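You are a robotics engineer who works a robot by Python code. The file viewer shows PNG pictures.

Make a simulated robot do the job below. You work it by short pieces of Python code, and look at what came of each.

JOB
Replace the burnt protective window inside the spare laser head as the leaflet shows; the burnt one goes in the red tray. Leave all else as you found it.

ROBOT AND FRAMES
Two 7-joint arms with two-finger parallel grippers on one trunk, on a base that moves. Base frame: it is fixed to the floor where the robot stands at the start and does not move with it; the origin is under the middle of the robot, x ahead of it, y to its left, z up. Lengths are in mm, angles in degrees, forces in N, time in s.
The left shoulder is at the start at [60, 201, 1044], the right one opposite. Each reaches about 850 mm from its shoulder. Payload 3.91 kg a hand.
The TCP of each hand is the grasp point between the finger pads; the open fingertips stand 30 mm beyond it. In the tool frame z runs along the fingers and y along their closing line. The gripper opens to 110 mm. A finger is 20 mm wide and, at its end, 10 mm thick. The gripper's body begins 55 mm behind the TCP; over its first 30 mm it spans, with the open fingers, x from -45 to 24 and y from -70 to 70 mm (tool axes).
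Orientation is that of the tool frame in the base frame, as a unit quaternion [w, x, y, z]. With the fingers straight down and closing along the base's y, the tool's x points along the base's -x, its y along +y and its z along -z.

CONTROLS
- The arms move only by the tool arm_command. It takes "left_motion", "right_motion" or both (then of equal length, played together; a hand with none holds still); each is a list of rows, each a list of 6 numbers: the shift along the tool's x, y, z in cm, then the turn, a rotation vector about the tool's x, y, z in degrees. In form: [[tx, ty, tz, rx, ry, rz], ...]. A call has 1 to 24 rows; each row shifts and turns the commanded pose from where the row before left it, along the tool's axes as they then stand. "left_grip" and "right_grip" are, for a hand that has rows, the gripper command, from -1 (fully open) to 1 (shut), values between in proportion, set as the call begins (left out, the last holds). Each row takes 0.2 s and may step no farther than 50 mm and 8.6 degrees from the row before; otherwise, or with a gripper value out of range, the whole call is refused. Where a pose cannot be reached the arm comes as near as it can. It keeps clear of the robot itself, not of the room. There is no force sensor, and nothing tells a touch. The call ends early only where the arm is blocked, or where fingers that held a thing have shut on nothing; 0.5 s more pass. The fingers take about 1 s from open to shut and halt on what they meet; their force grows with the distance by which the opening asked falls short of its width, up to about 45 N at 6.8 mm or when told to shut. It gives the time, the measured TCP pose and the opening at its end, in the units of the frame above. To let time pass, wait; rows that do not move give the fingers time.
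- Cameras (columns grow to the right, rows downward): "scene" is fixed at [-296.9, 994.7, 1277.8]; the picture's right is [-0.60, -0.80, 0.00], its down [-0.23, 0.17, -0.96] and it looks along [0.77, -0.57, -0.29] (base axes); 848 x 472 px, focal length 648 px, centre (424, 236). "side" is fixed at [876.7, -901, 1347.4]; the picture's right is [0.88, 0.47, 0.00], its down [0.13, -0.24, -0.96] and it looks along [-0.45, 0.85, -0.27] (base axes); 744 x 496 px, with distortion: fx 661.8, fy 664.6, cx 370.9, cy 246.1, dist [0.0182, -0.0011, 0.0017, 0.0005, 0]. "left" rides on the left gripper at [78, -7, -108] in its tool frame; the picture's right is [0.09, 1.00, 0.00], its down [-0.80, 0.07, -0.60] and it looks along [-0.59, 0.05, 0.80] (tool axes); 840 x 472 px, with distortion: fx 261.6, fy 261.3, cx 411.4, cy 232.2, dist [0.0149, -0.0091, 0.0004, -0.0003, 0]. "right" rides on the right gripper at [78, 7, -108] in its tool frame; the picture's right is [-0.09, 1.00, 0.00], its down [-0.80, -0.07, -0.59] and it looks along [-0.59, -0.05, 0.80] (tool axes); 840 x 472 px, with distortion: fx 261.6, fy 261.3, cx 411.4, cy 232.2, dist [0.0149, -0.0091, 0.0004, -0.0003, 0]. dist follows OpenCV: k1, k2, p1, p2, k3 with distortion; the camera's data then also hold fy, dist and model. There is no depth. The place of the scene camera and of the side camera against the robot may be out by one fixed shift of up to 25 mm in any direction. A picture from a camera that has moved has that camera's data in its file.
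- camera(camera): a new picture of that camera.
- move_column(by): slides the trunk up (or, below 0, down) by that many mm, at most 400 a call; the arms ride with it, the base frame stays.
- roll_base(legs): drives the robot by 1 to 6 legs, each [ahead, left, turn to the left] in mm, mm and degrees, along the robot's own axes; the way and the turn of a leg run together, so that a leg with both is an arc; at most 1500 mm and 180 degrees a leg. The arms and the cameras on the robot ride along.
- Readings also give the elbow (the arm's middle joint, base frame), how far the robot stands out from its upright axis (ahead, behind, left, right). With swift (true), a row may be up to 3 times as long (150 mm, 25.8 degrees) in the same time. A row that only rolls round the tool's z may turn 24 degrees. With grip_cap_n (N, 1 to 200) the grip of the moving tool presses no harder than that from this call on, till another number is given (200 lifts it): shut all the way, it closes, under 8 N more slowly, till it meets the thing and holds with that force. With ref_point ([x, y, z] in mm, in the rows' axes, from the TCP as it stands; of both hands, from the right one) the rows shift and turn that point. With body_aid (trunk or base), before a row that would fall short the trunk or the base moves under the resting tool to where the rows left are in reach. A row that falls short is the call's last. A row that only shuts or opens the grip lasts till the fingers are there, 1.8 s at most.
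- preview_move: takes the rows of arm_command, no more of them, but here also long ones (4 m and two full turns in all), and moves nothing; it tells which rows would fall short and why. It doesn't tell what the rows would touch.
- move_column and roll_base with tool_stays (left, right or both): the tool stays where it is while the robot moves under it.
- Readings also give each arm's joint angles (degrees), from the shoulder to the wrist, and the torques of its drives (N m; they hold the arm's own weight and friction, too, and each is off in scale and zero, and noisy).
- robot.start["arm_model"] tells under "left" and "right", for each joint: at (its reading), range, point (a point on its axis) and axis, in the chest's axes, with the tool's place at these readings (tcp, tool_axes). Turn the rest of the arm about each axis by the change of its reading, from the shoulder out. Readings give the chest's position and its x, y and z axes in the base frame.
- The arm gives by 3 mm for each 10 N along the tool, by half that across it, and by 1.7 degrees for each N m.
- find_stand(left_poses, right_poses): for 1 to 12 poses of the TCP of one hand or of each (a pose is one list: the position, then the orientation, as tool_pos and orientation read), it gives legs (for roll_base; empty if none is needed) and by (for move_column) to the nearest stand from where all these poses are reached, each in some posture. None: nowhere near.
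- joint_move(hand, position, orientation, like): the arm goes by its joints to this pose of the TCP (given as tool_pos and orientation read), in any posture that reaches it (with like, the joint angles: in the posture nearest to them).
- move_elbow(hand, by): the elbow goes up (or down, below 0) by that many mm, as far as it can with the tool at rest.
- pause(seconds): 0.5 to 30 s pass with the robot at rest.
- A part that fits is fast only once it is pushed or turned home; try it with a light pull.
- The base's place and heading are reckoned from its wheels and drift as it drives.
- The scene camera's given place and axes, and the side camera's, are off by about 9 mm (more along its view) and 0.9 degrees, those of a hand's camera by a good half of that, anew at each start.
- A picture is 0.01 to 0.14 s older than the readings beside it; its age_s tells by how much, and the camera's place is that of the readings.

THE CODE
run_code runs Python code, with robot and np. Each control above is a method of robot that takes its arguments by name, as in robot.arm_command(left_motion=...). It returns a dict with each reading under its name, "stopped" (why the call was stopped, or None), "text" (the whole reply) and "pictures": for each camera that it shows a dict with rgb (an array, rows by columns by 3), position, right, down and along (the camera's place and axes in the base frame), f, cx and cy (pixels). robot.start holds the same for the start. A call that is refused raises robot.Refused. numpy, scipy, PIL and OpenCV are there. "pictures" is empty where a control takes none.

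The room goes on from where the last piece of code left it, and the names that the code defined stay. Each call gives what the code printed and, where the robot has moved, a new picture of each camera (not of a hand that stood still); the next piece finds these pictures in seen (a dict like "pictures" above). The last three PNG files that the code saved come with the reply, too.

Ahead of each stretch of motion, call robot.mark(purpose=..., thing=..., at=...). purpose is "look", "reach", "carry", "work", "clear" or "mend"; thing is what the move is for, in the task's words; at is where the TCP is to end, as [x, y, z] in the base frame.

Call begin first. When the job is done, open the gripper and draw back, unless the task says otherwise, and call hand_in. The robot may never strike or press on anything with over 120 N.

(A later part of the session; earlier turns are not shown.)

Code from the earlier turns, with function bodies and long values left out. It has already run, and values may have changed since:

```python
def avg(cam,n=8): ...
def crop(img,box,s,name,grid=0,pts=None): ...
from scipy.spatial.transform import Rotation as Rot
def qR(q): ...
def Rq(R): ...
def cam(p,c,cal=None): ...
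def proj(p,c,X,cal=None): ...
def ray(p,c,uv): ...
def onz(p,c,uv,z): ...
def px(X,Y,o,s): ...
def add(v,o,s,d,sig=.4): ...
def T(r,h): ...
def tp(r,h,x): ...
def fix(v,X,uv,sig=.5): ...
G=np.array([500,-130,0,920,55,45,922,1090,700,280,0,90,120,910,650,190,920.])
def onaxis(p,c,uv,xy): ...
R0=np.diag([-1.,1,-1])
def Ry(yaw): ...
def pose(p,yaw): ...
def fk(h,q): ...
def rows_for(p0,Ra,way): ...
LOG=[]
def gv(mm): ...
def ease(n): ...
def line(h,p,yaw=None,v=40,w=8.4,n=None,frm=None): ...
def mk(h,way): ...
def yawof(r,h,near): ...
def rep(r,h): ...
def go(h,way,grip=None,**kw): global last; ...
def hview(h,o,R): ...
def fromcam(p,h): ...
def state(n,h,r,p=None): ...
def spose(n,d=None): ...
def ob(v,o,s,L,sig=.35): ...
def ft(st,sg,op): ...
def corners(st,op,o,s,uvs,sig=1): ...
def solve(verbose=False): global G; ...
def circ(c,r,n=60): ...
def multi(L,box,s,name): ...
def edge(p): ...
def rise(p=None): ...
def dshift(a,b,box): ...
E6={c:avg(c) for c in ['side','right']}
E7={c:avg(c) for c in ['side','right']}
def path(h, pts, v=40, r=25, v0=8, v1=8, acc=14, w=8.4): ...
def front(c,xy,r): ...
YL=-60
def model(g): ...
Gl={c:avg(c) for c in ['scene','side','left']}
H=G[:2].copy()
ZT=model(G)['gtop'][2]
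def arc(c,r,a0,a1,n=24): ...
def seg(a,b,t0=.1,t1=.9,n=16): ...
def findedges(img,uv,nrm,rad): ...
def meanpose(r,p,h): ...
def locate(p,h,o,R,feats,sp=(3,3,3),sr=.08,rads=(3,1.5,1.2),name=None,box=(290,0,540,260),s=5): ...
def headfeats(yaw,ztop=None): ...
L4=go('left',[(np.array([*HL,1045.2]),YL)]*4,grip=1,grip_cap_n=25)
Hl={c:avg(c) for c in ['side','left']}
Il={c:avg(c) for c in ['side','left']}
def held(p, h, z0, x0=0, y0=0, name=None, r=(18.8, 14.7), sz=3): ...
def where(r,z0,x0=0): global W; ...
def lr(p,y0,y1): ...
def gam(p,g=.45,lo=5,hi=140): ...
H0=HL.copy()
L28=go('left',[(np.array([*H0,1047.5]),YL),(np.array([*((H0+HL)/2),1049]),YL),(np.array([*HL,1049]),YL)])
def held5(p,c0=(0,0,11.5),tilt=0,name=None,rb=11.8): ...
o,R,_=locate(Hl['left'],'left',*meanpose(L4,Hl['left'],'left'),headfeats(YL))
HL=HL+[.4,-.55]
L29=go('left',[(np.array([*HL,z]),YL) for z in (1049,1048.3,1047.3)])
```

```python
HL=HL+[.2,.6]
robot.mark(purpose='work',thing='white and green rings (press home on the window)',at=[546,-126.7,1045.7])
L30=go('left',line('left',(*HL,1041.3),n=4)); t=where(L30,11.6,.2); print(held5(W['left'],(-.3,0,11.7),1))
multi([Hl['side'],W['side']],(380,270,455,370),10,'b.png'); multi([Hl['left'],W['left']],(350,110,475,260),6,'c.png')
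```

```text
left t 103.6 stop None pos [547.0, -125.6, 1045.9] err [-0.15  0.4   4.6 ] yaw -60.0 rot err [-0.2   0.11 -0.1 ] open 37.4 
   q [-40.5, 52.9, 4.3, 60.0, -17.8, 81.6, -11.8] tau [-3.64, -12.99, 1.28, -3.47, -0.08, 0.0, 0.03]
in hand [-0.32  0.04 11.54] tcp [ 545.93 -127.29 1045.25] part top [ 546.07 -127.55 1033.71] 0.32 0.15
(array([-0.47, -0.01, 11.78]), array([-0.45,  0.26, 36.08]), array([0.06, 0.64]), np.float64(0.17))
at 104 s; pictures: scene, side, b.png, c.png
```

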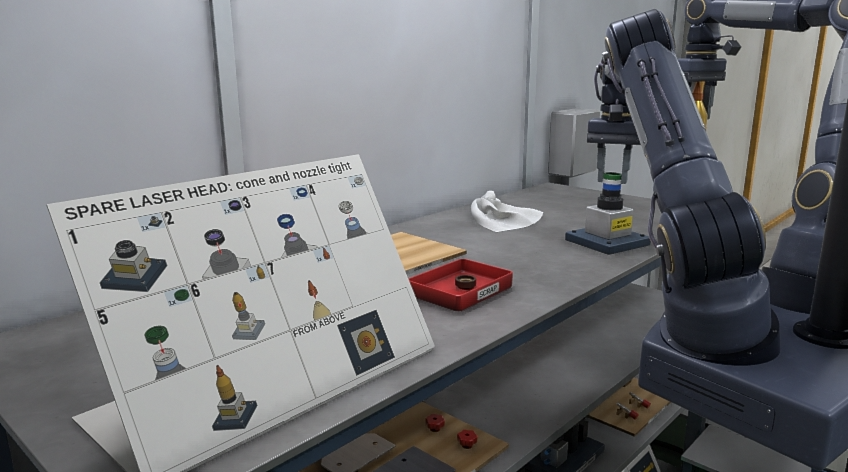

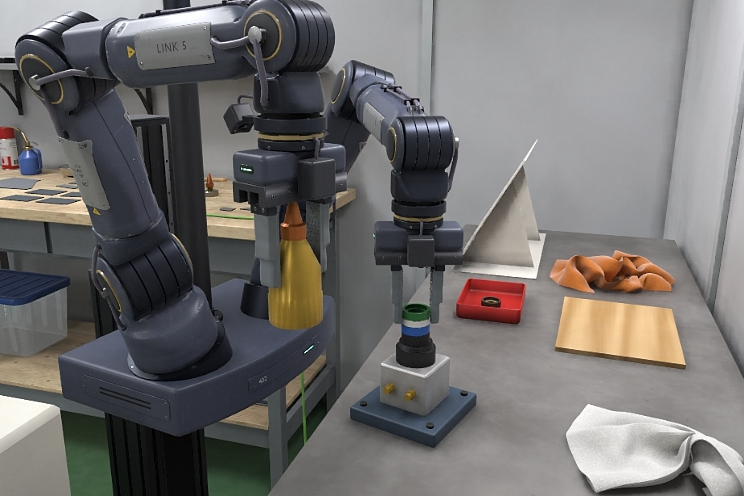

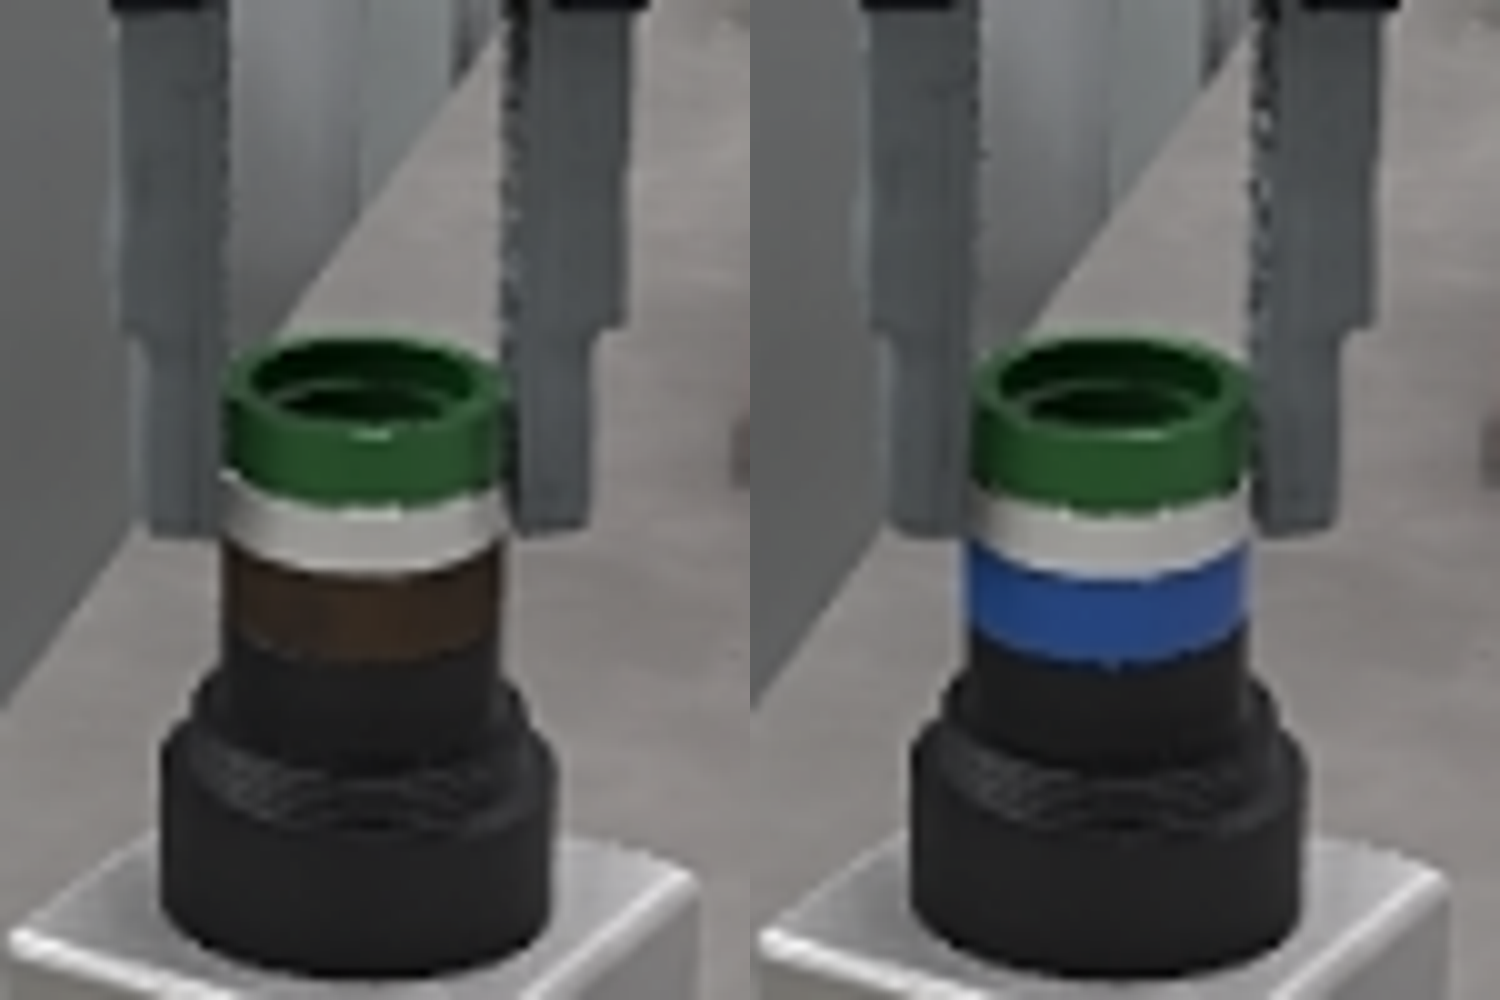

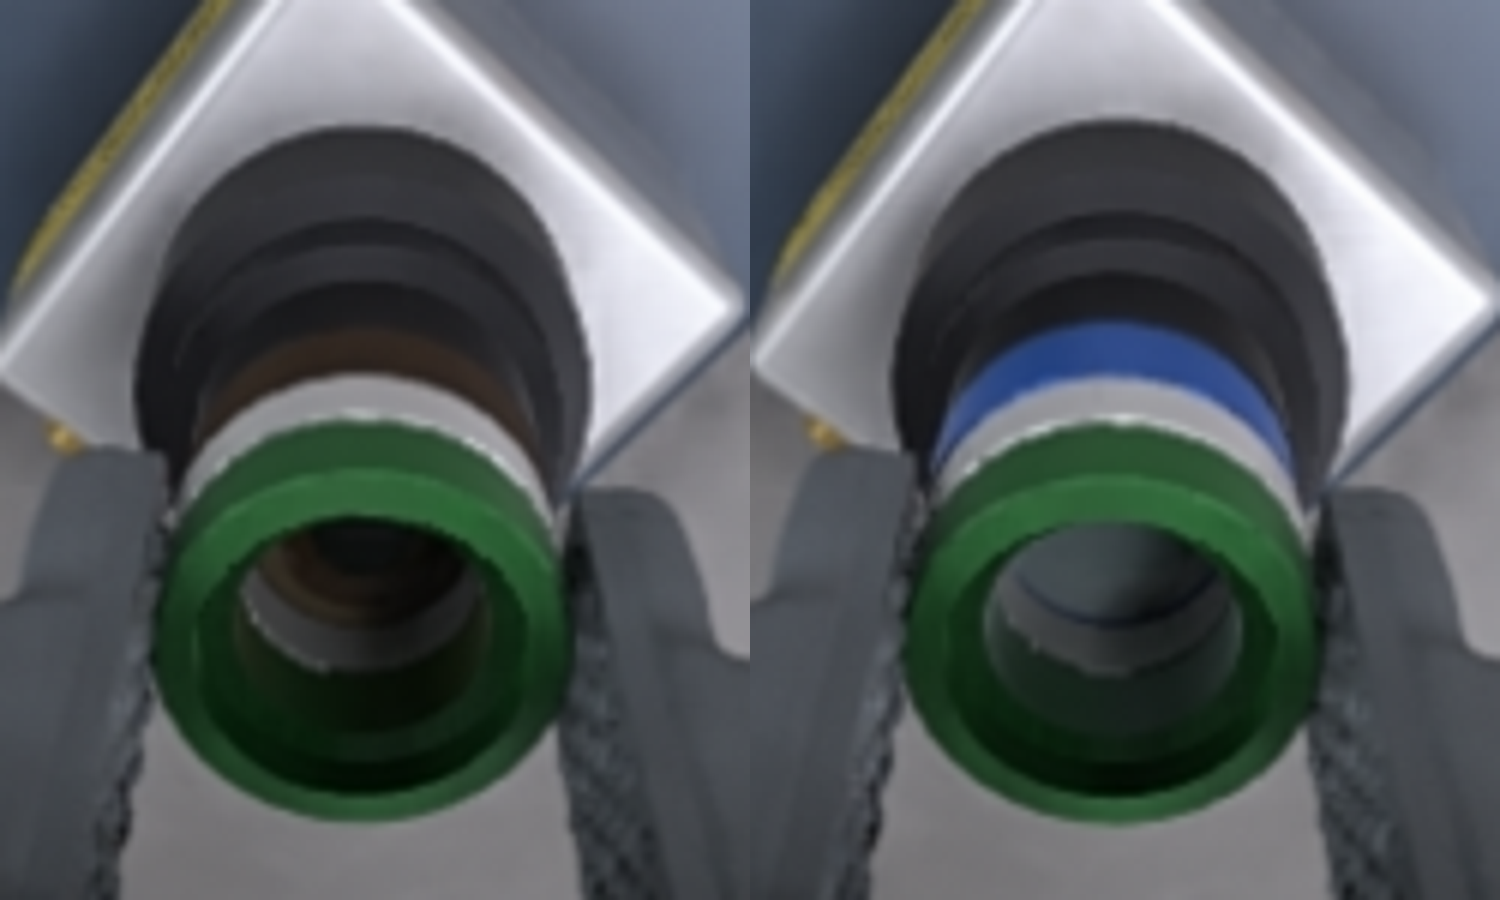

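```python
HL=HL+[.2,.4]
robot.mark(purpose='clear',thing='white and green rings',at=[546.2,-126.5,1045.3])
go('left',line('left',(*HL,1044.3),n=2))
L31=go('left',[(np.array([*HL,1044.6]),YL)],grip=gv(60)); where(L31,11.5,0); print(held5(W['left'],(0,0,11.5),0),held5(Gl['left'],(0,1.3,11.5),0))
multi([Gl['side'],W['side']],(380,270,455,370),10,'b.png'); multi([Gl['left'],W['left']],(350,110,475,260),6,'c.png')
```

```text
left t 104.2 stop None pos [547.2, -125.4, 1045.9] err [-0.15  0.2   1.6 ] yaw -60.0 rot err [-0.14  0.21 -0.1 ] open 37.4 
   q [-40.5, 52.9, 4.3, 59.9, -17.8, 81.8, -11.8] tau [-5.0, -15.4, 1.05, -5.17, -0.22, 0.25, 0.04]
left t 105.3 stop None pos [547.7, -125.3, 1045.5] err [0.35 0.3  0.9 ] yaw -60 rot err [ 0.02  0.26 -0.16] open 60.3 
   q [-40.4, 53.0, 4.2, 59.9, -17.8, 81.8, -11.8] tau [-5.46, -16.64, 1.88, -5.53, 0.01, -0.11, 0.09]
in hand [ 0.3   0.02 10.23] tcp [ 547.15 -126.63 1044.23] part top [ 546.93 -126.32 1034.  ] 0.39 0.14
(array([-0.31,  0.05, 11.18]), array([-0.45,  0.  , 35.48]), array([-0.33, -0.1 ]), np.float64(0.21)) (array([-0.51,  1.31, 12.33]), array([-0.76,  1.15, 36.62]), array([-0.59, -0.38]), np.float64(0.2))
at 105 s; pictures: scene, left, side, b.png, c.png
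```

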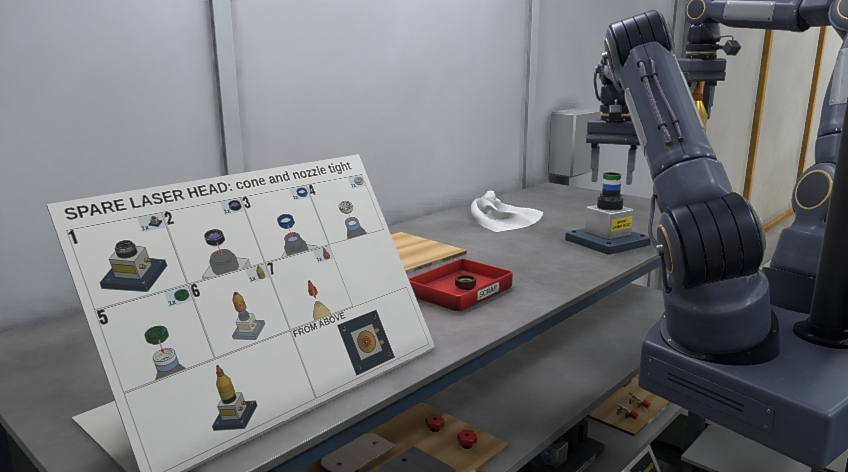

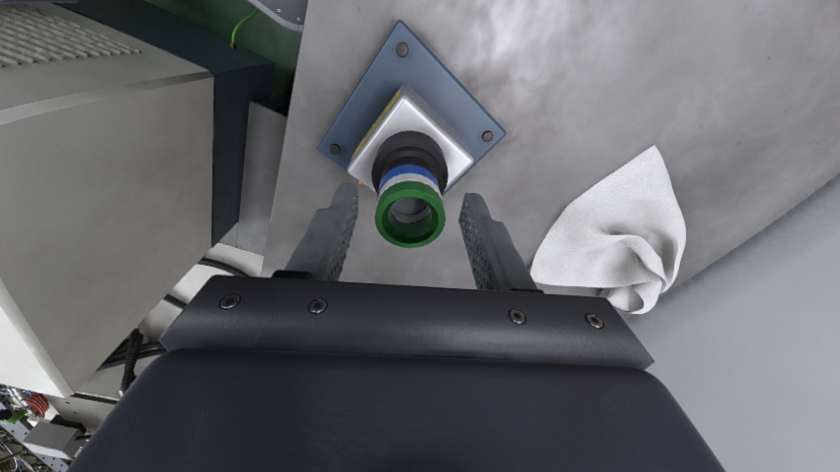

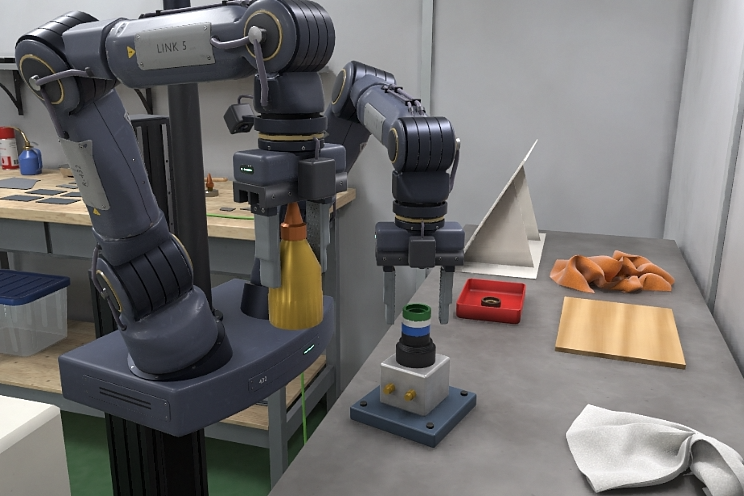

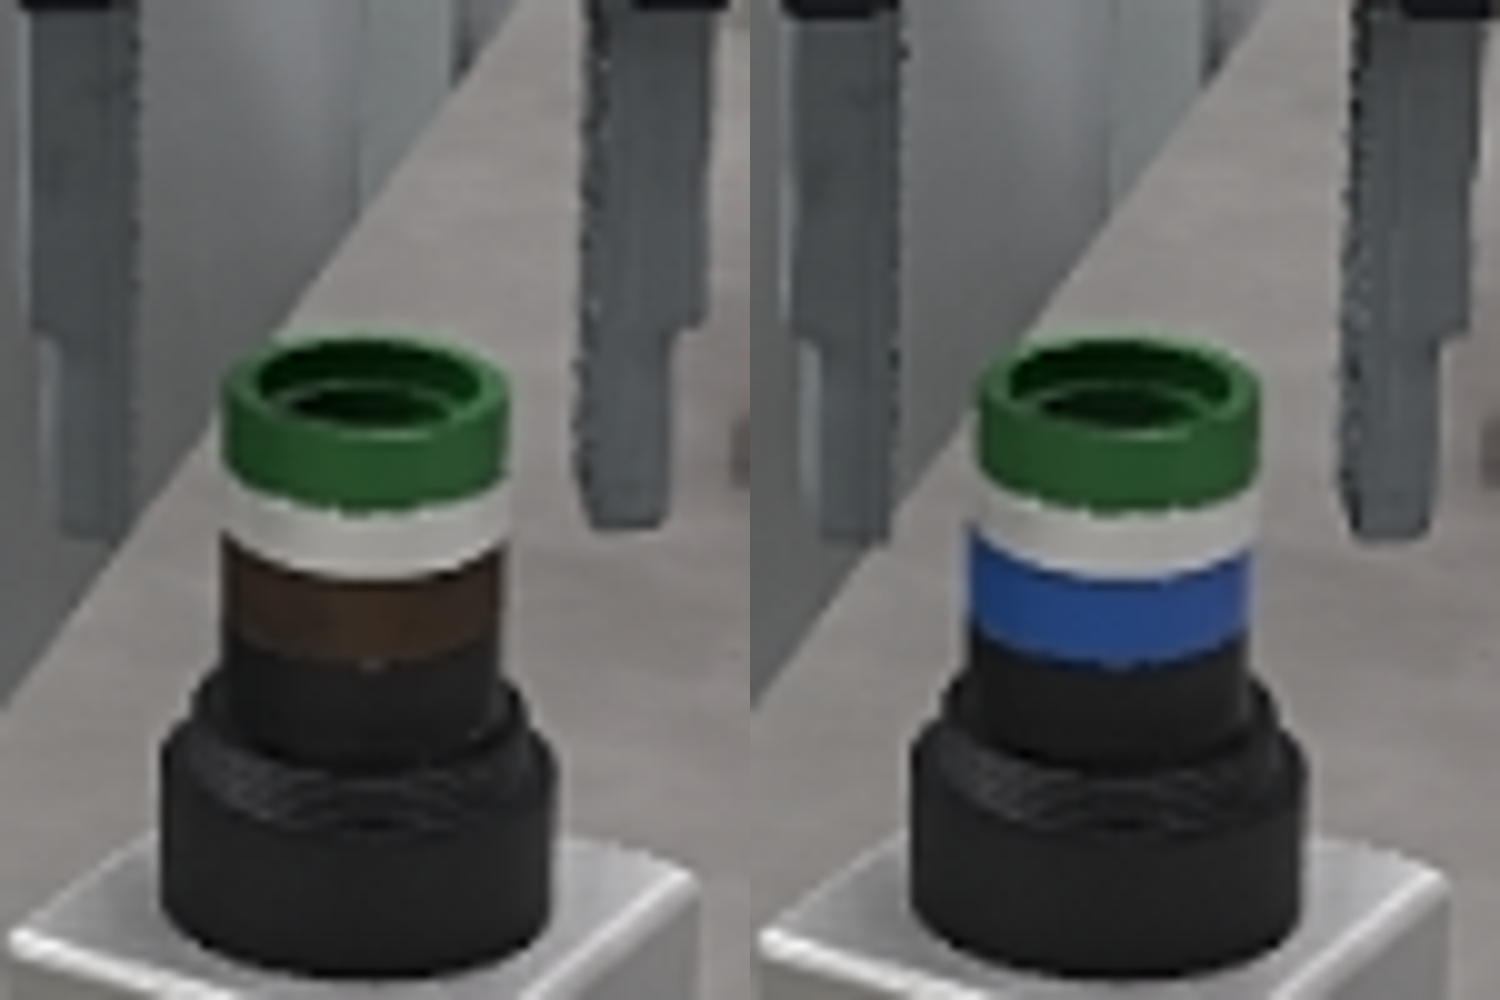

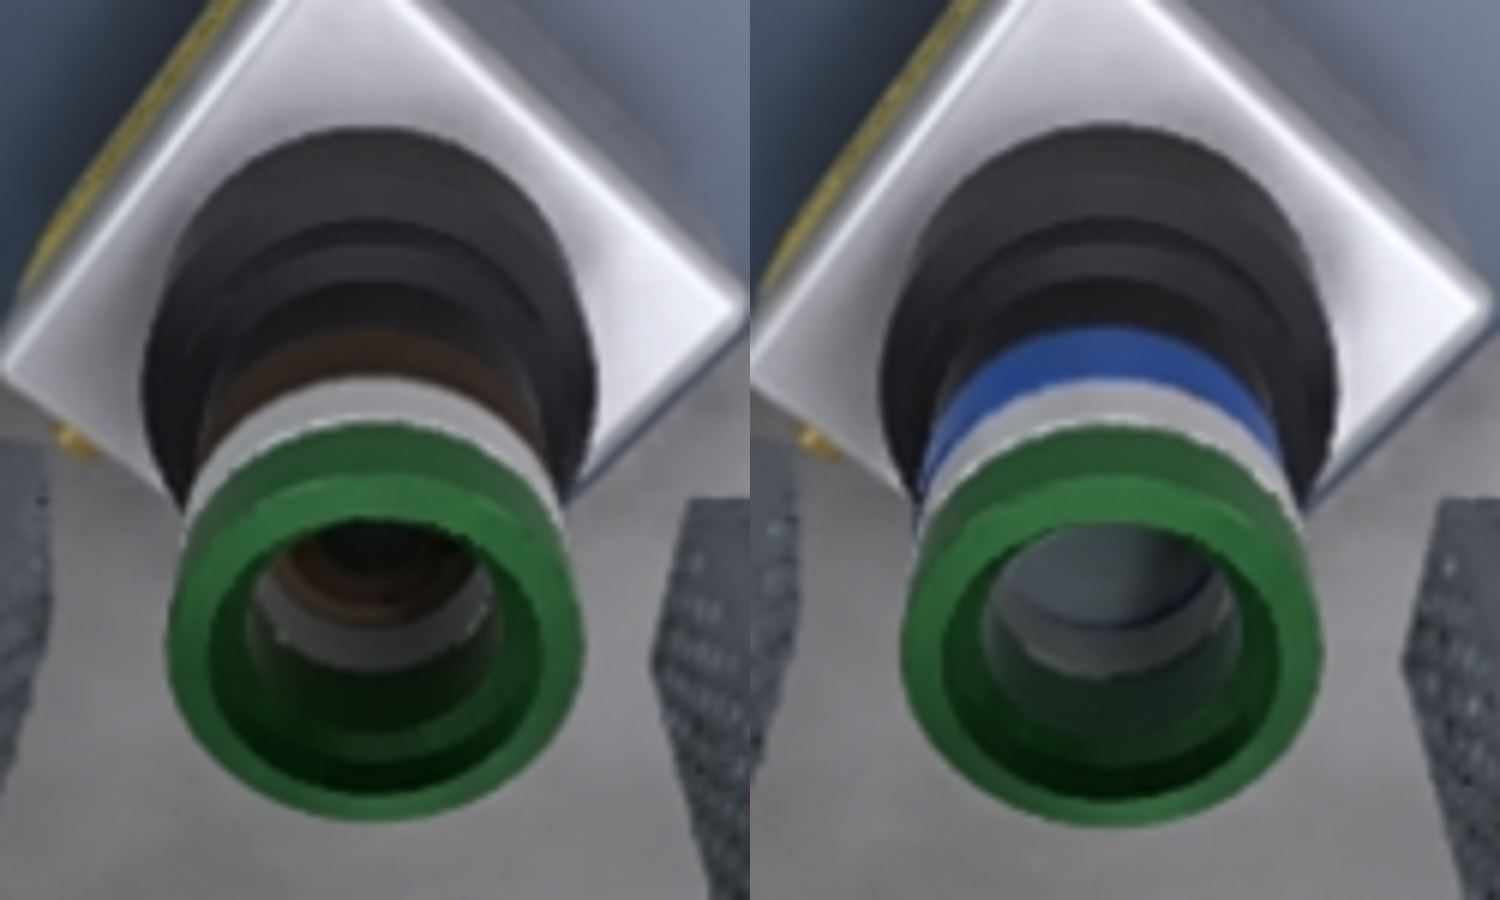

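```python
robot.mark(purpose='clear',thing='white and green rings',at=[450,120,1170])
way=path('left',[((*HL,1110),YL),((450,120,1170),YL)],v=45,r=28,v0=10,acc=14,v1=12)
L32=go('left',way,grip=-1)
U0={c:avg(c) for c in ['side','right']}
robot.mark(purpose='carry',thing='cone with its nozzle',at=[546.3,-126.3,1119])
HR=np.array([546.6,-125.8])
way=path('right',[((*HR,1160),-12),((*HR,1118),-12)],v=38,r=26,v0=10,acc=10,v1=5); print(len(way))
S9=go('right',way)
U1={c:avg(c) for c in ['side','right','scene']}
def rfeats(yaw):
    M=model(G); a=yaw+180
    return [arc([*H,ZT-74.1],26.3,a-45,a+45,40)]+[arc(M[b],5.0,0,345,16) for b in ('b00','b01')]+[seg(M['p00'],M['p10'],.05,.35,10),seg(M['p01'],M['p11'],.05,.7,16)]
for r,p in ((LOG[[i for i,l in enumerate(LOG) if l[0]=='right' and abs(l[1][2]-1062.5)<.01 and l[2]==-12][0]][3],E7),(S9,U1)):
    o,R,rms=locate(p['right'],'right',*meanpose(r,p['right'],'right'),rfeats(-12),name='a.png'); print(o,rms,o+R@[0,0,73.7],meanpose(r,p['right'],'right')[0])
multi([E7['side'],U1['side']],(370,220,460,380),7,'b.png'); multi([E7['right'],U1['right']],(340,80,470,280),5,'c.png')
```

```text
left t 107.8 stop None pos [448.6, 122.6, 1168.3] err [-1.4  2.6 -1.7] yaw -60.0 rot err [-0.04  0.16 -0.16] open 110.1 
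   q [-28.9, 9.7, 2.3, 89.6, -17.3, 91.4, -27.6] tau [-3.37, -6.03, 2.19, -5.99, -0.08, 0.08, 0.09]
11
right t 110.9 stop None pos [546.6, -125.1, 1120.5] err [0.  0.7 2.5] yaw -12.0 rot err [ 0.01  0.11 -0.17] open 54.1 
   q [-0.3, 27.2, 32.7, 78.5, -31.2, 89.8, 46.9] tau [-4.78, -13.33, 3.73, -5.53, 0.08, -0.14, -0.01]
[ 546.66 -126.64 1062.62] 0.18280795694040602 [ 545.87 -126.67  988.93] [ 546.1  -125.91 1064.08]
[ 548.17 -126.05 1116.49] 0.19617073300569324 [ 547.41 -126.07 1042.79] [ 546.87 -125.91 1120.26]
at 111 s; pictures: scene, right, left, side, a.png, b.png, c.png
```

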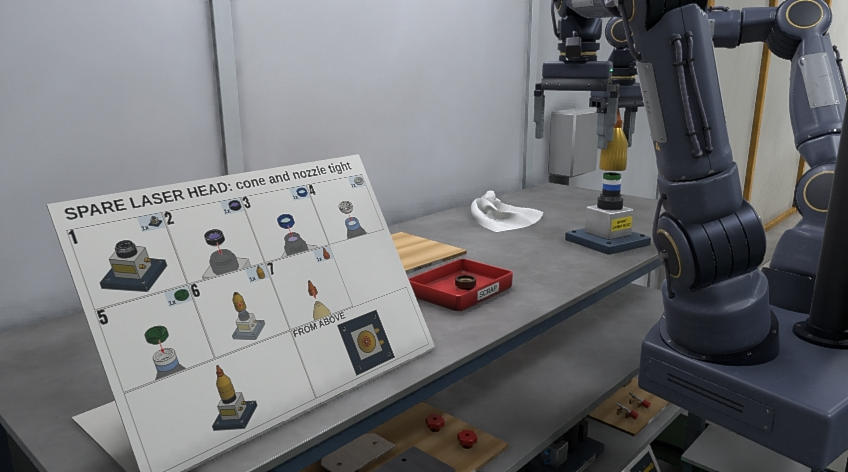

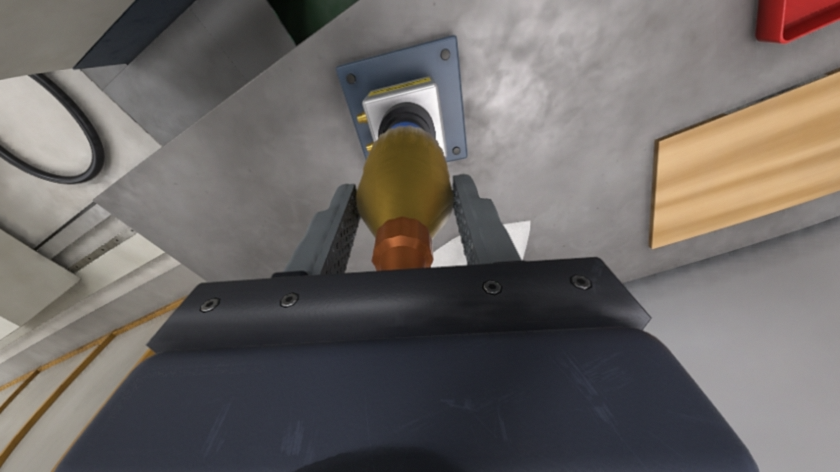

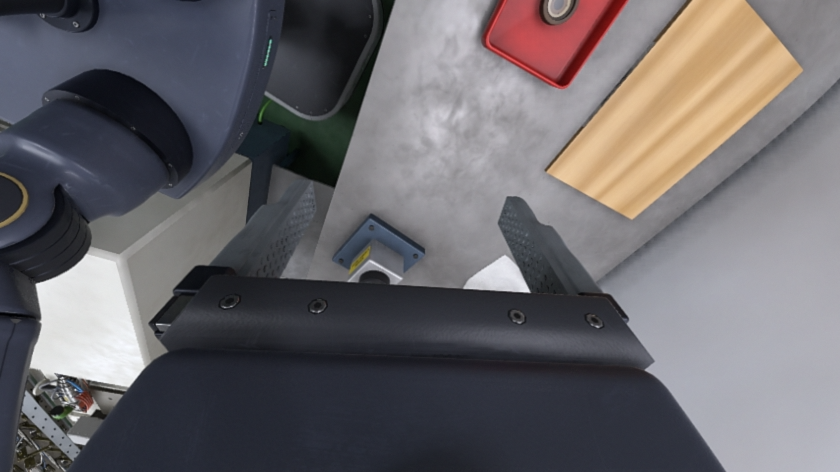

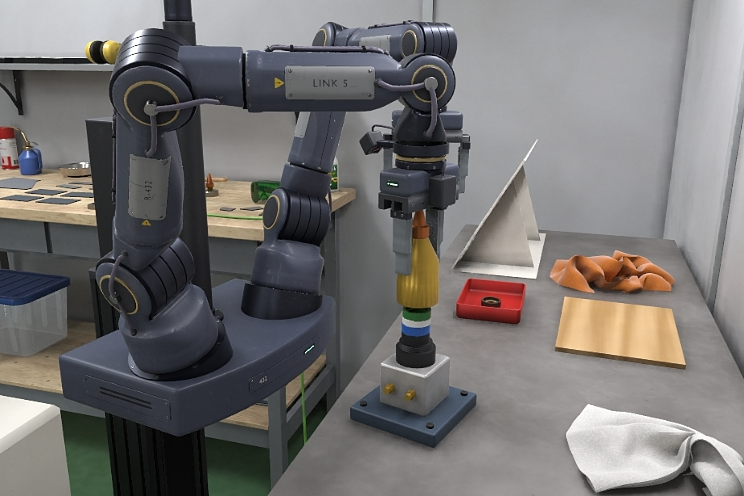

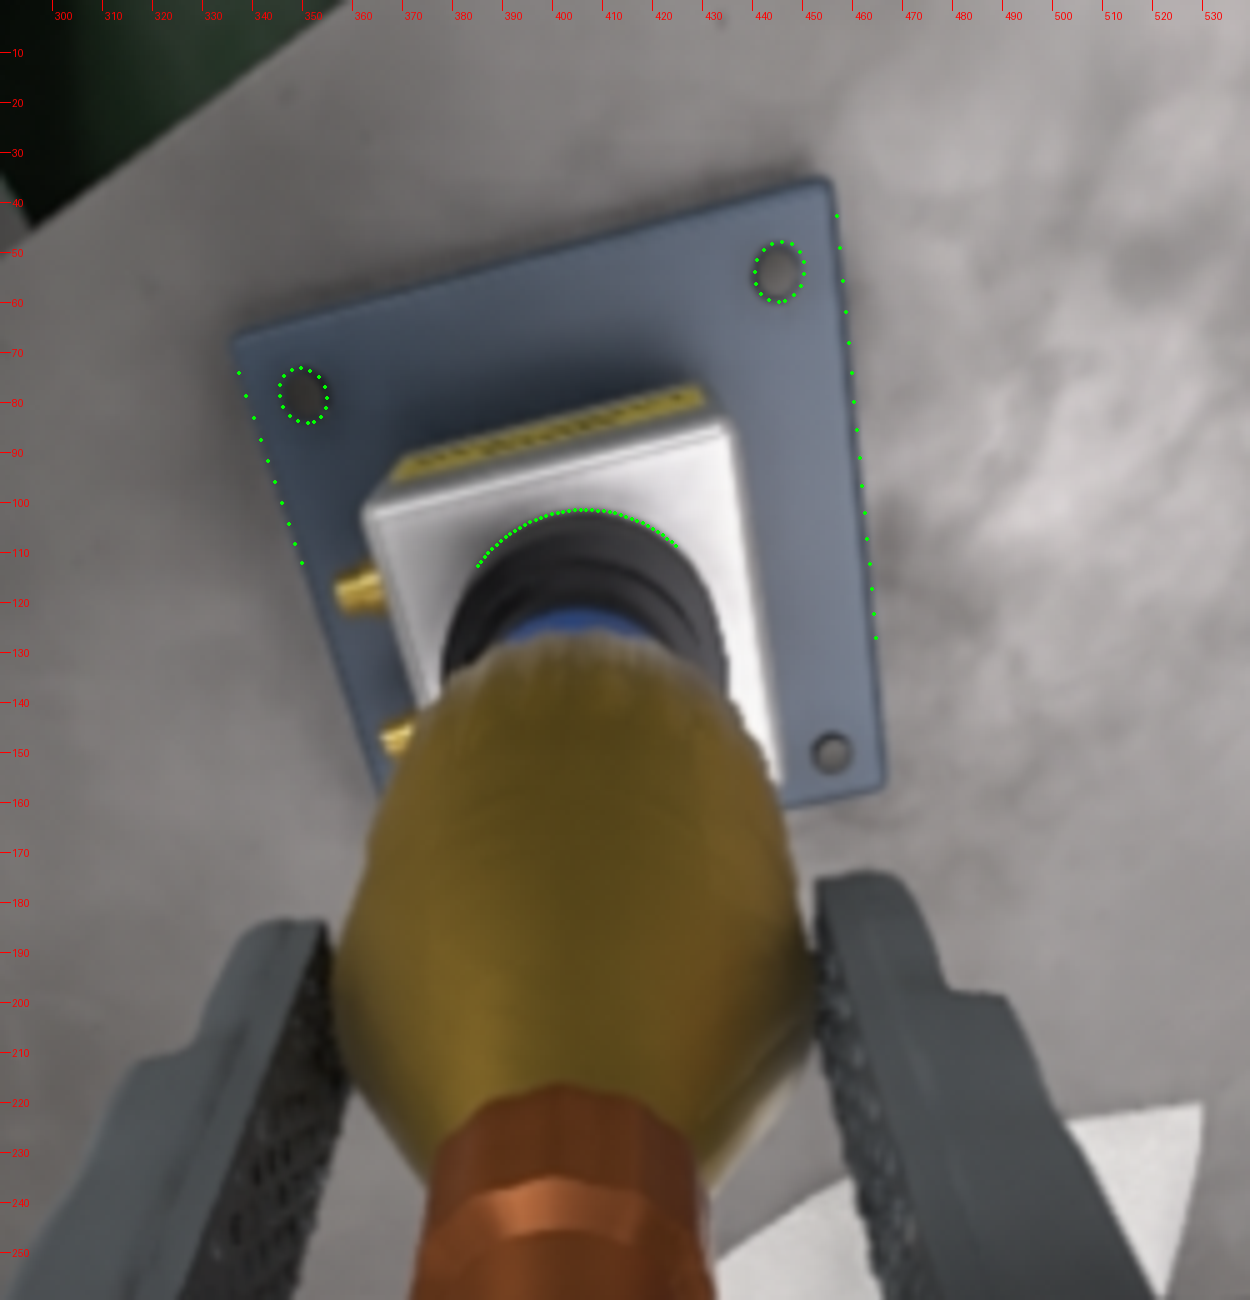

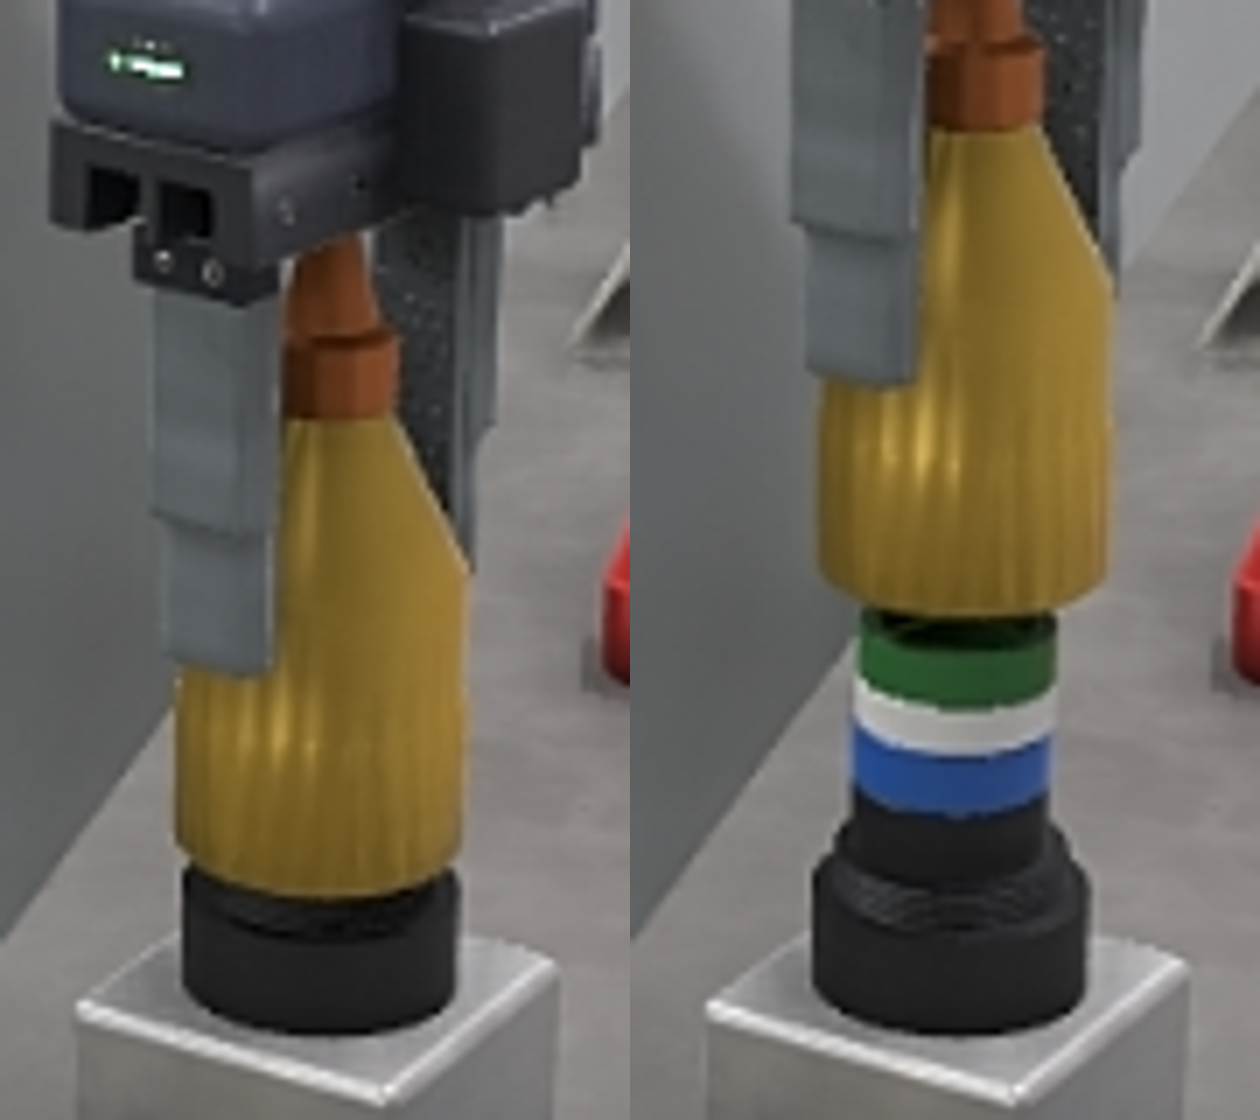

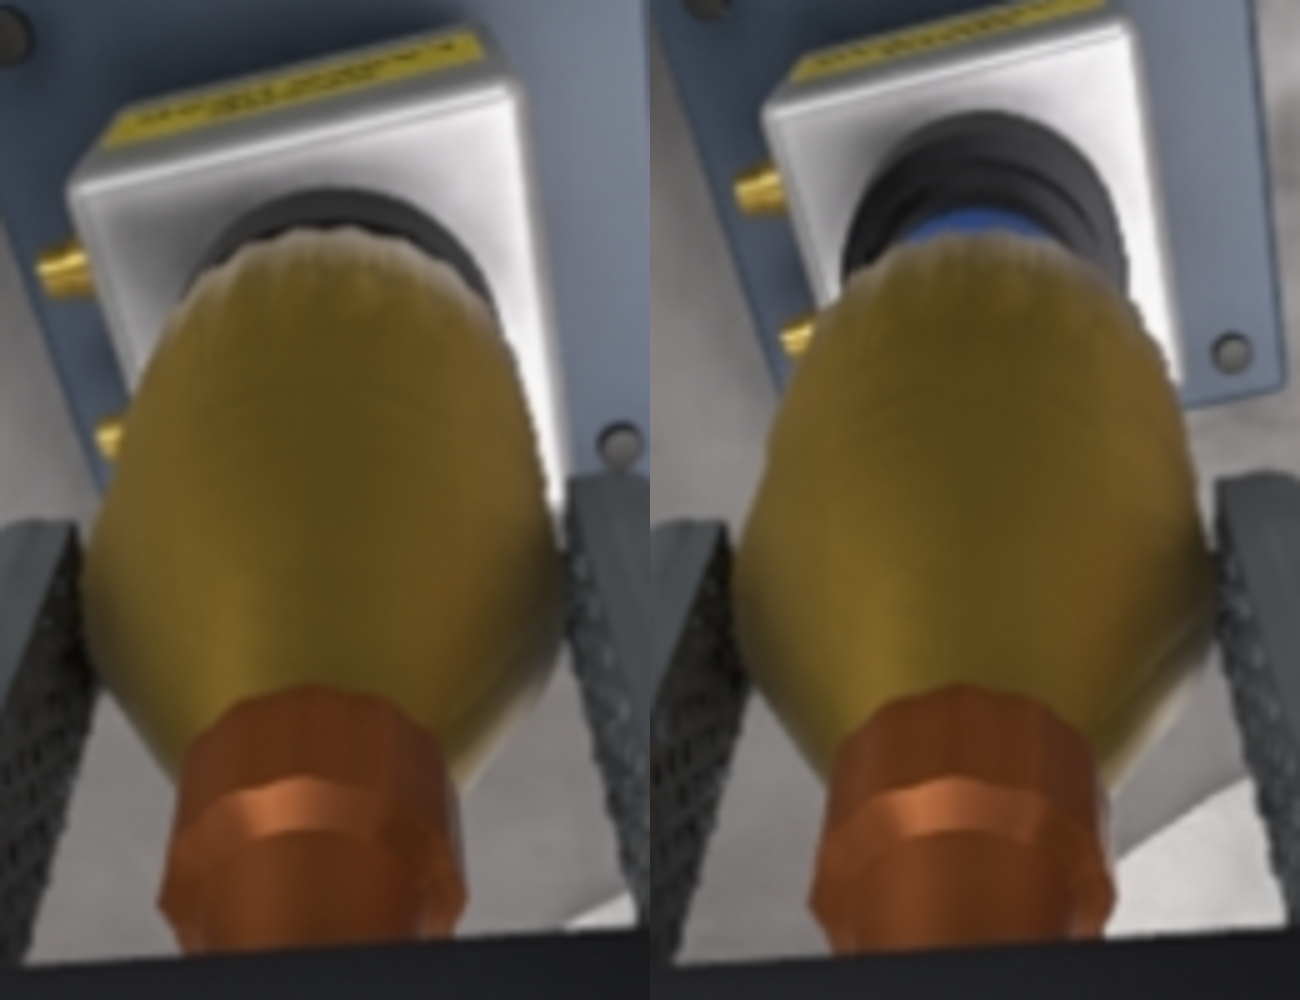

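```python
HR=HR+[-.6,-.2]
robot.mark(purpose='carry',thing='cone with its nozzle',at=[546.3,-126.3,1066])
S10=go('right',[(np.array([*HR,z]),-12) for z in (1114,1107,1099,1090,1081,1073,1067,1064)])
U2={c:avg(c) for c in ['side','right','scene']}
o,R,rms=locate(U2['right'],'right',*meanpose(S10,U2['right'],'right'),rfeats(-12)); print(o,rms,o+R@[0,0,73.7],rise(U2['side']))
multi([E6['side'],E7['side'],U2['side']],(385,300,445,375),9,'b.png'); multi([E6['right'],E7['right'],U2['right']],(360,105,450,175),6,'c.png')
```

```text
right t 112.8 stop None pos [547.0, -124.8, 1066.0] err [1.  1.2 2. ] yaw -12 rot err [ 0.01  0.11 -0.17] open 54.1 
   q [1.6, 28.6, 30.9, 85.9, -32.4, 80.9, 48.2] tau [-4.68, -13.51, 3.95, -5.61, -0.04, -0.15, 0.03]
[ 548.07 -126.4  1064.94] 0.10515667442887042 [ 547.12 -126.49  991.25] 11.5
at 113 s; pictures: scene, right, side, b.png, c.png
```

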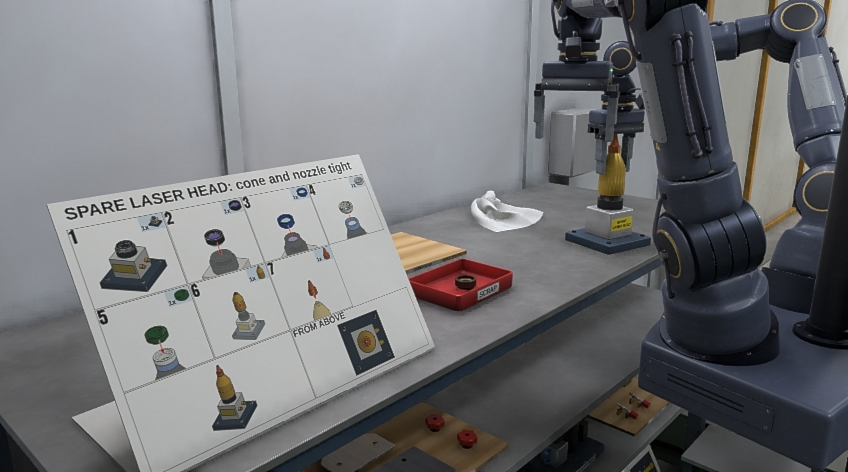

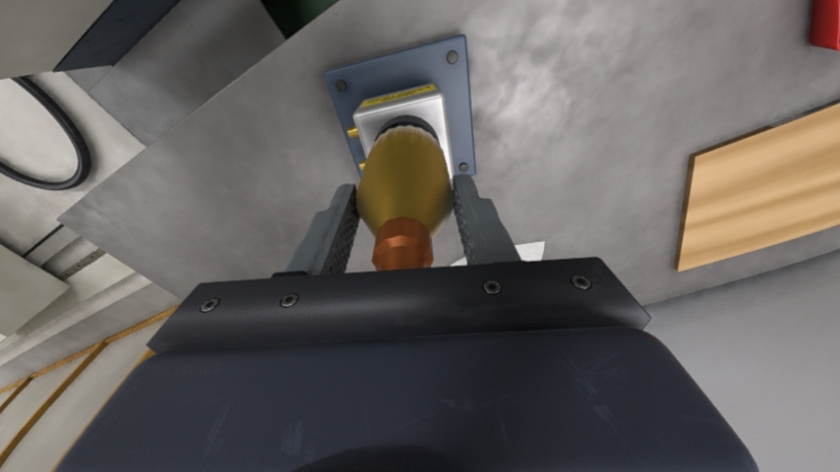

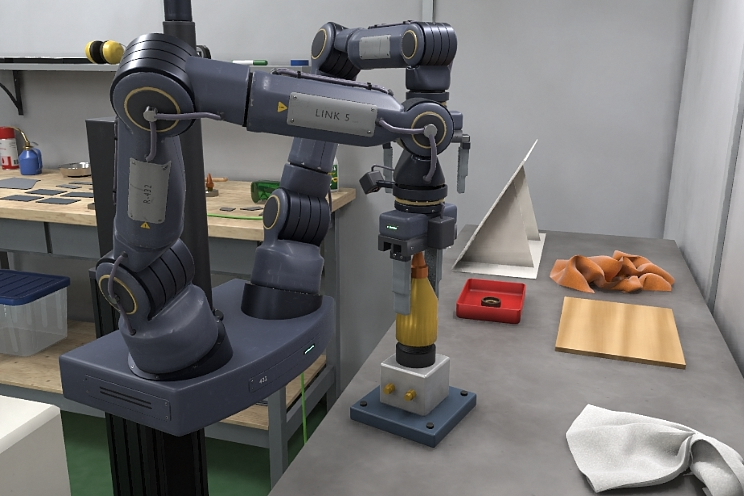

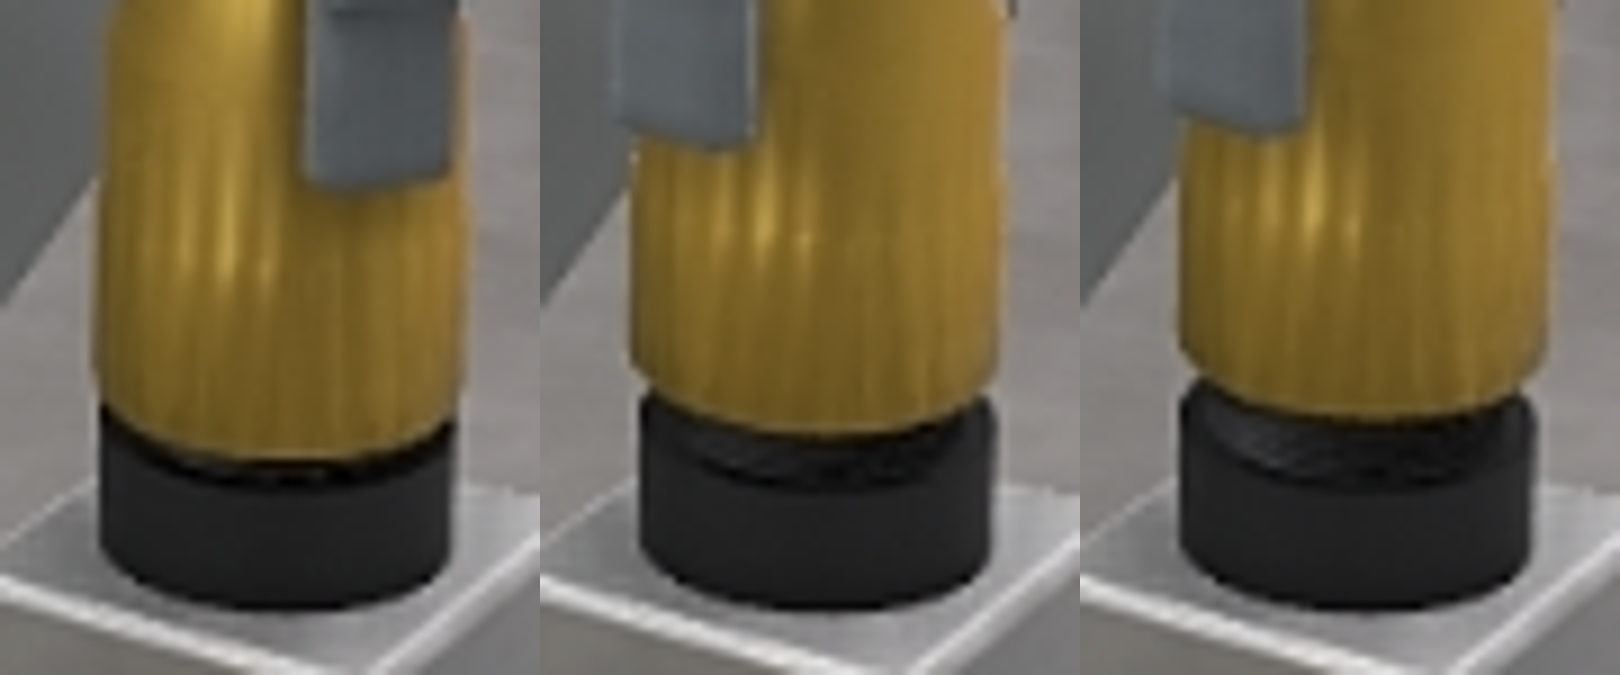

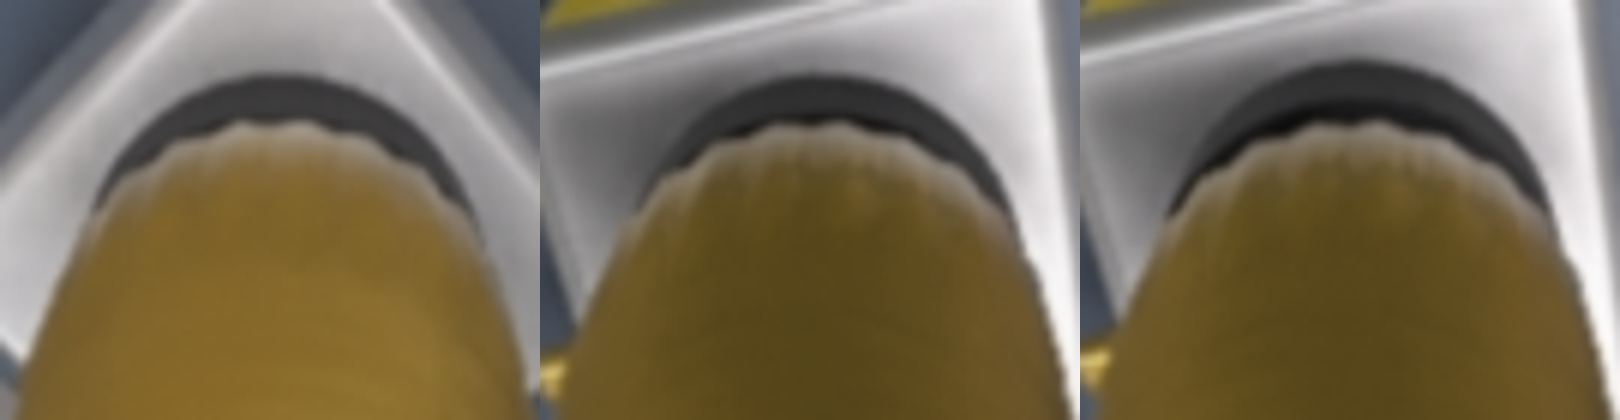

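```python
HR=HR+[-.75,-.15]
robot.mark(purpose='carry',thing='cone with its nozzle',at=[546.5,-126.3,1060])
S11=go('right',[(np.array([*HR,z]),-12) for z in (1063,1061.5,1060,1058.5,1057.2)])
U3={c:avg(c) for c in ['side','right']}
o,R,rms=locate(U3['right'],'right',*meanpose(S11,U3['right'],'right'),rfeats(-12)); print(o,rms,o+R@[0,0,73.7],rise(U3['side']))
multi([E6['side'],U3['side']],(385,300,445,375),12,'b.png'); multi([E6['right'],U3['right']],(360,105,450,175),8,'c.png')
```

```text
right t 114.0 stop None pos [544.8, -125.8, 1063.1] err [-0.45  0.35  5.9 ] yaw -12 rot err [ 0.01  0.11 -0.29] open 54.1 
   q [1.6, 28.6, 30.8, 86.6, -32.5, 80.3, 48.5] tau [-4.04, -9.72, 2.29, -4.08, -0.3, -0.66, -0.02]
[ 545.75 -126.35 1061.45] 0.10184518758866909 [ 545.02 -126.45  987.76] 8.3
at 114 s; pictures: scene, side, b.png, c.png
```

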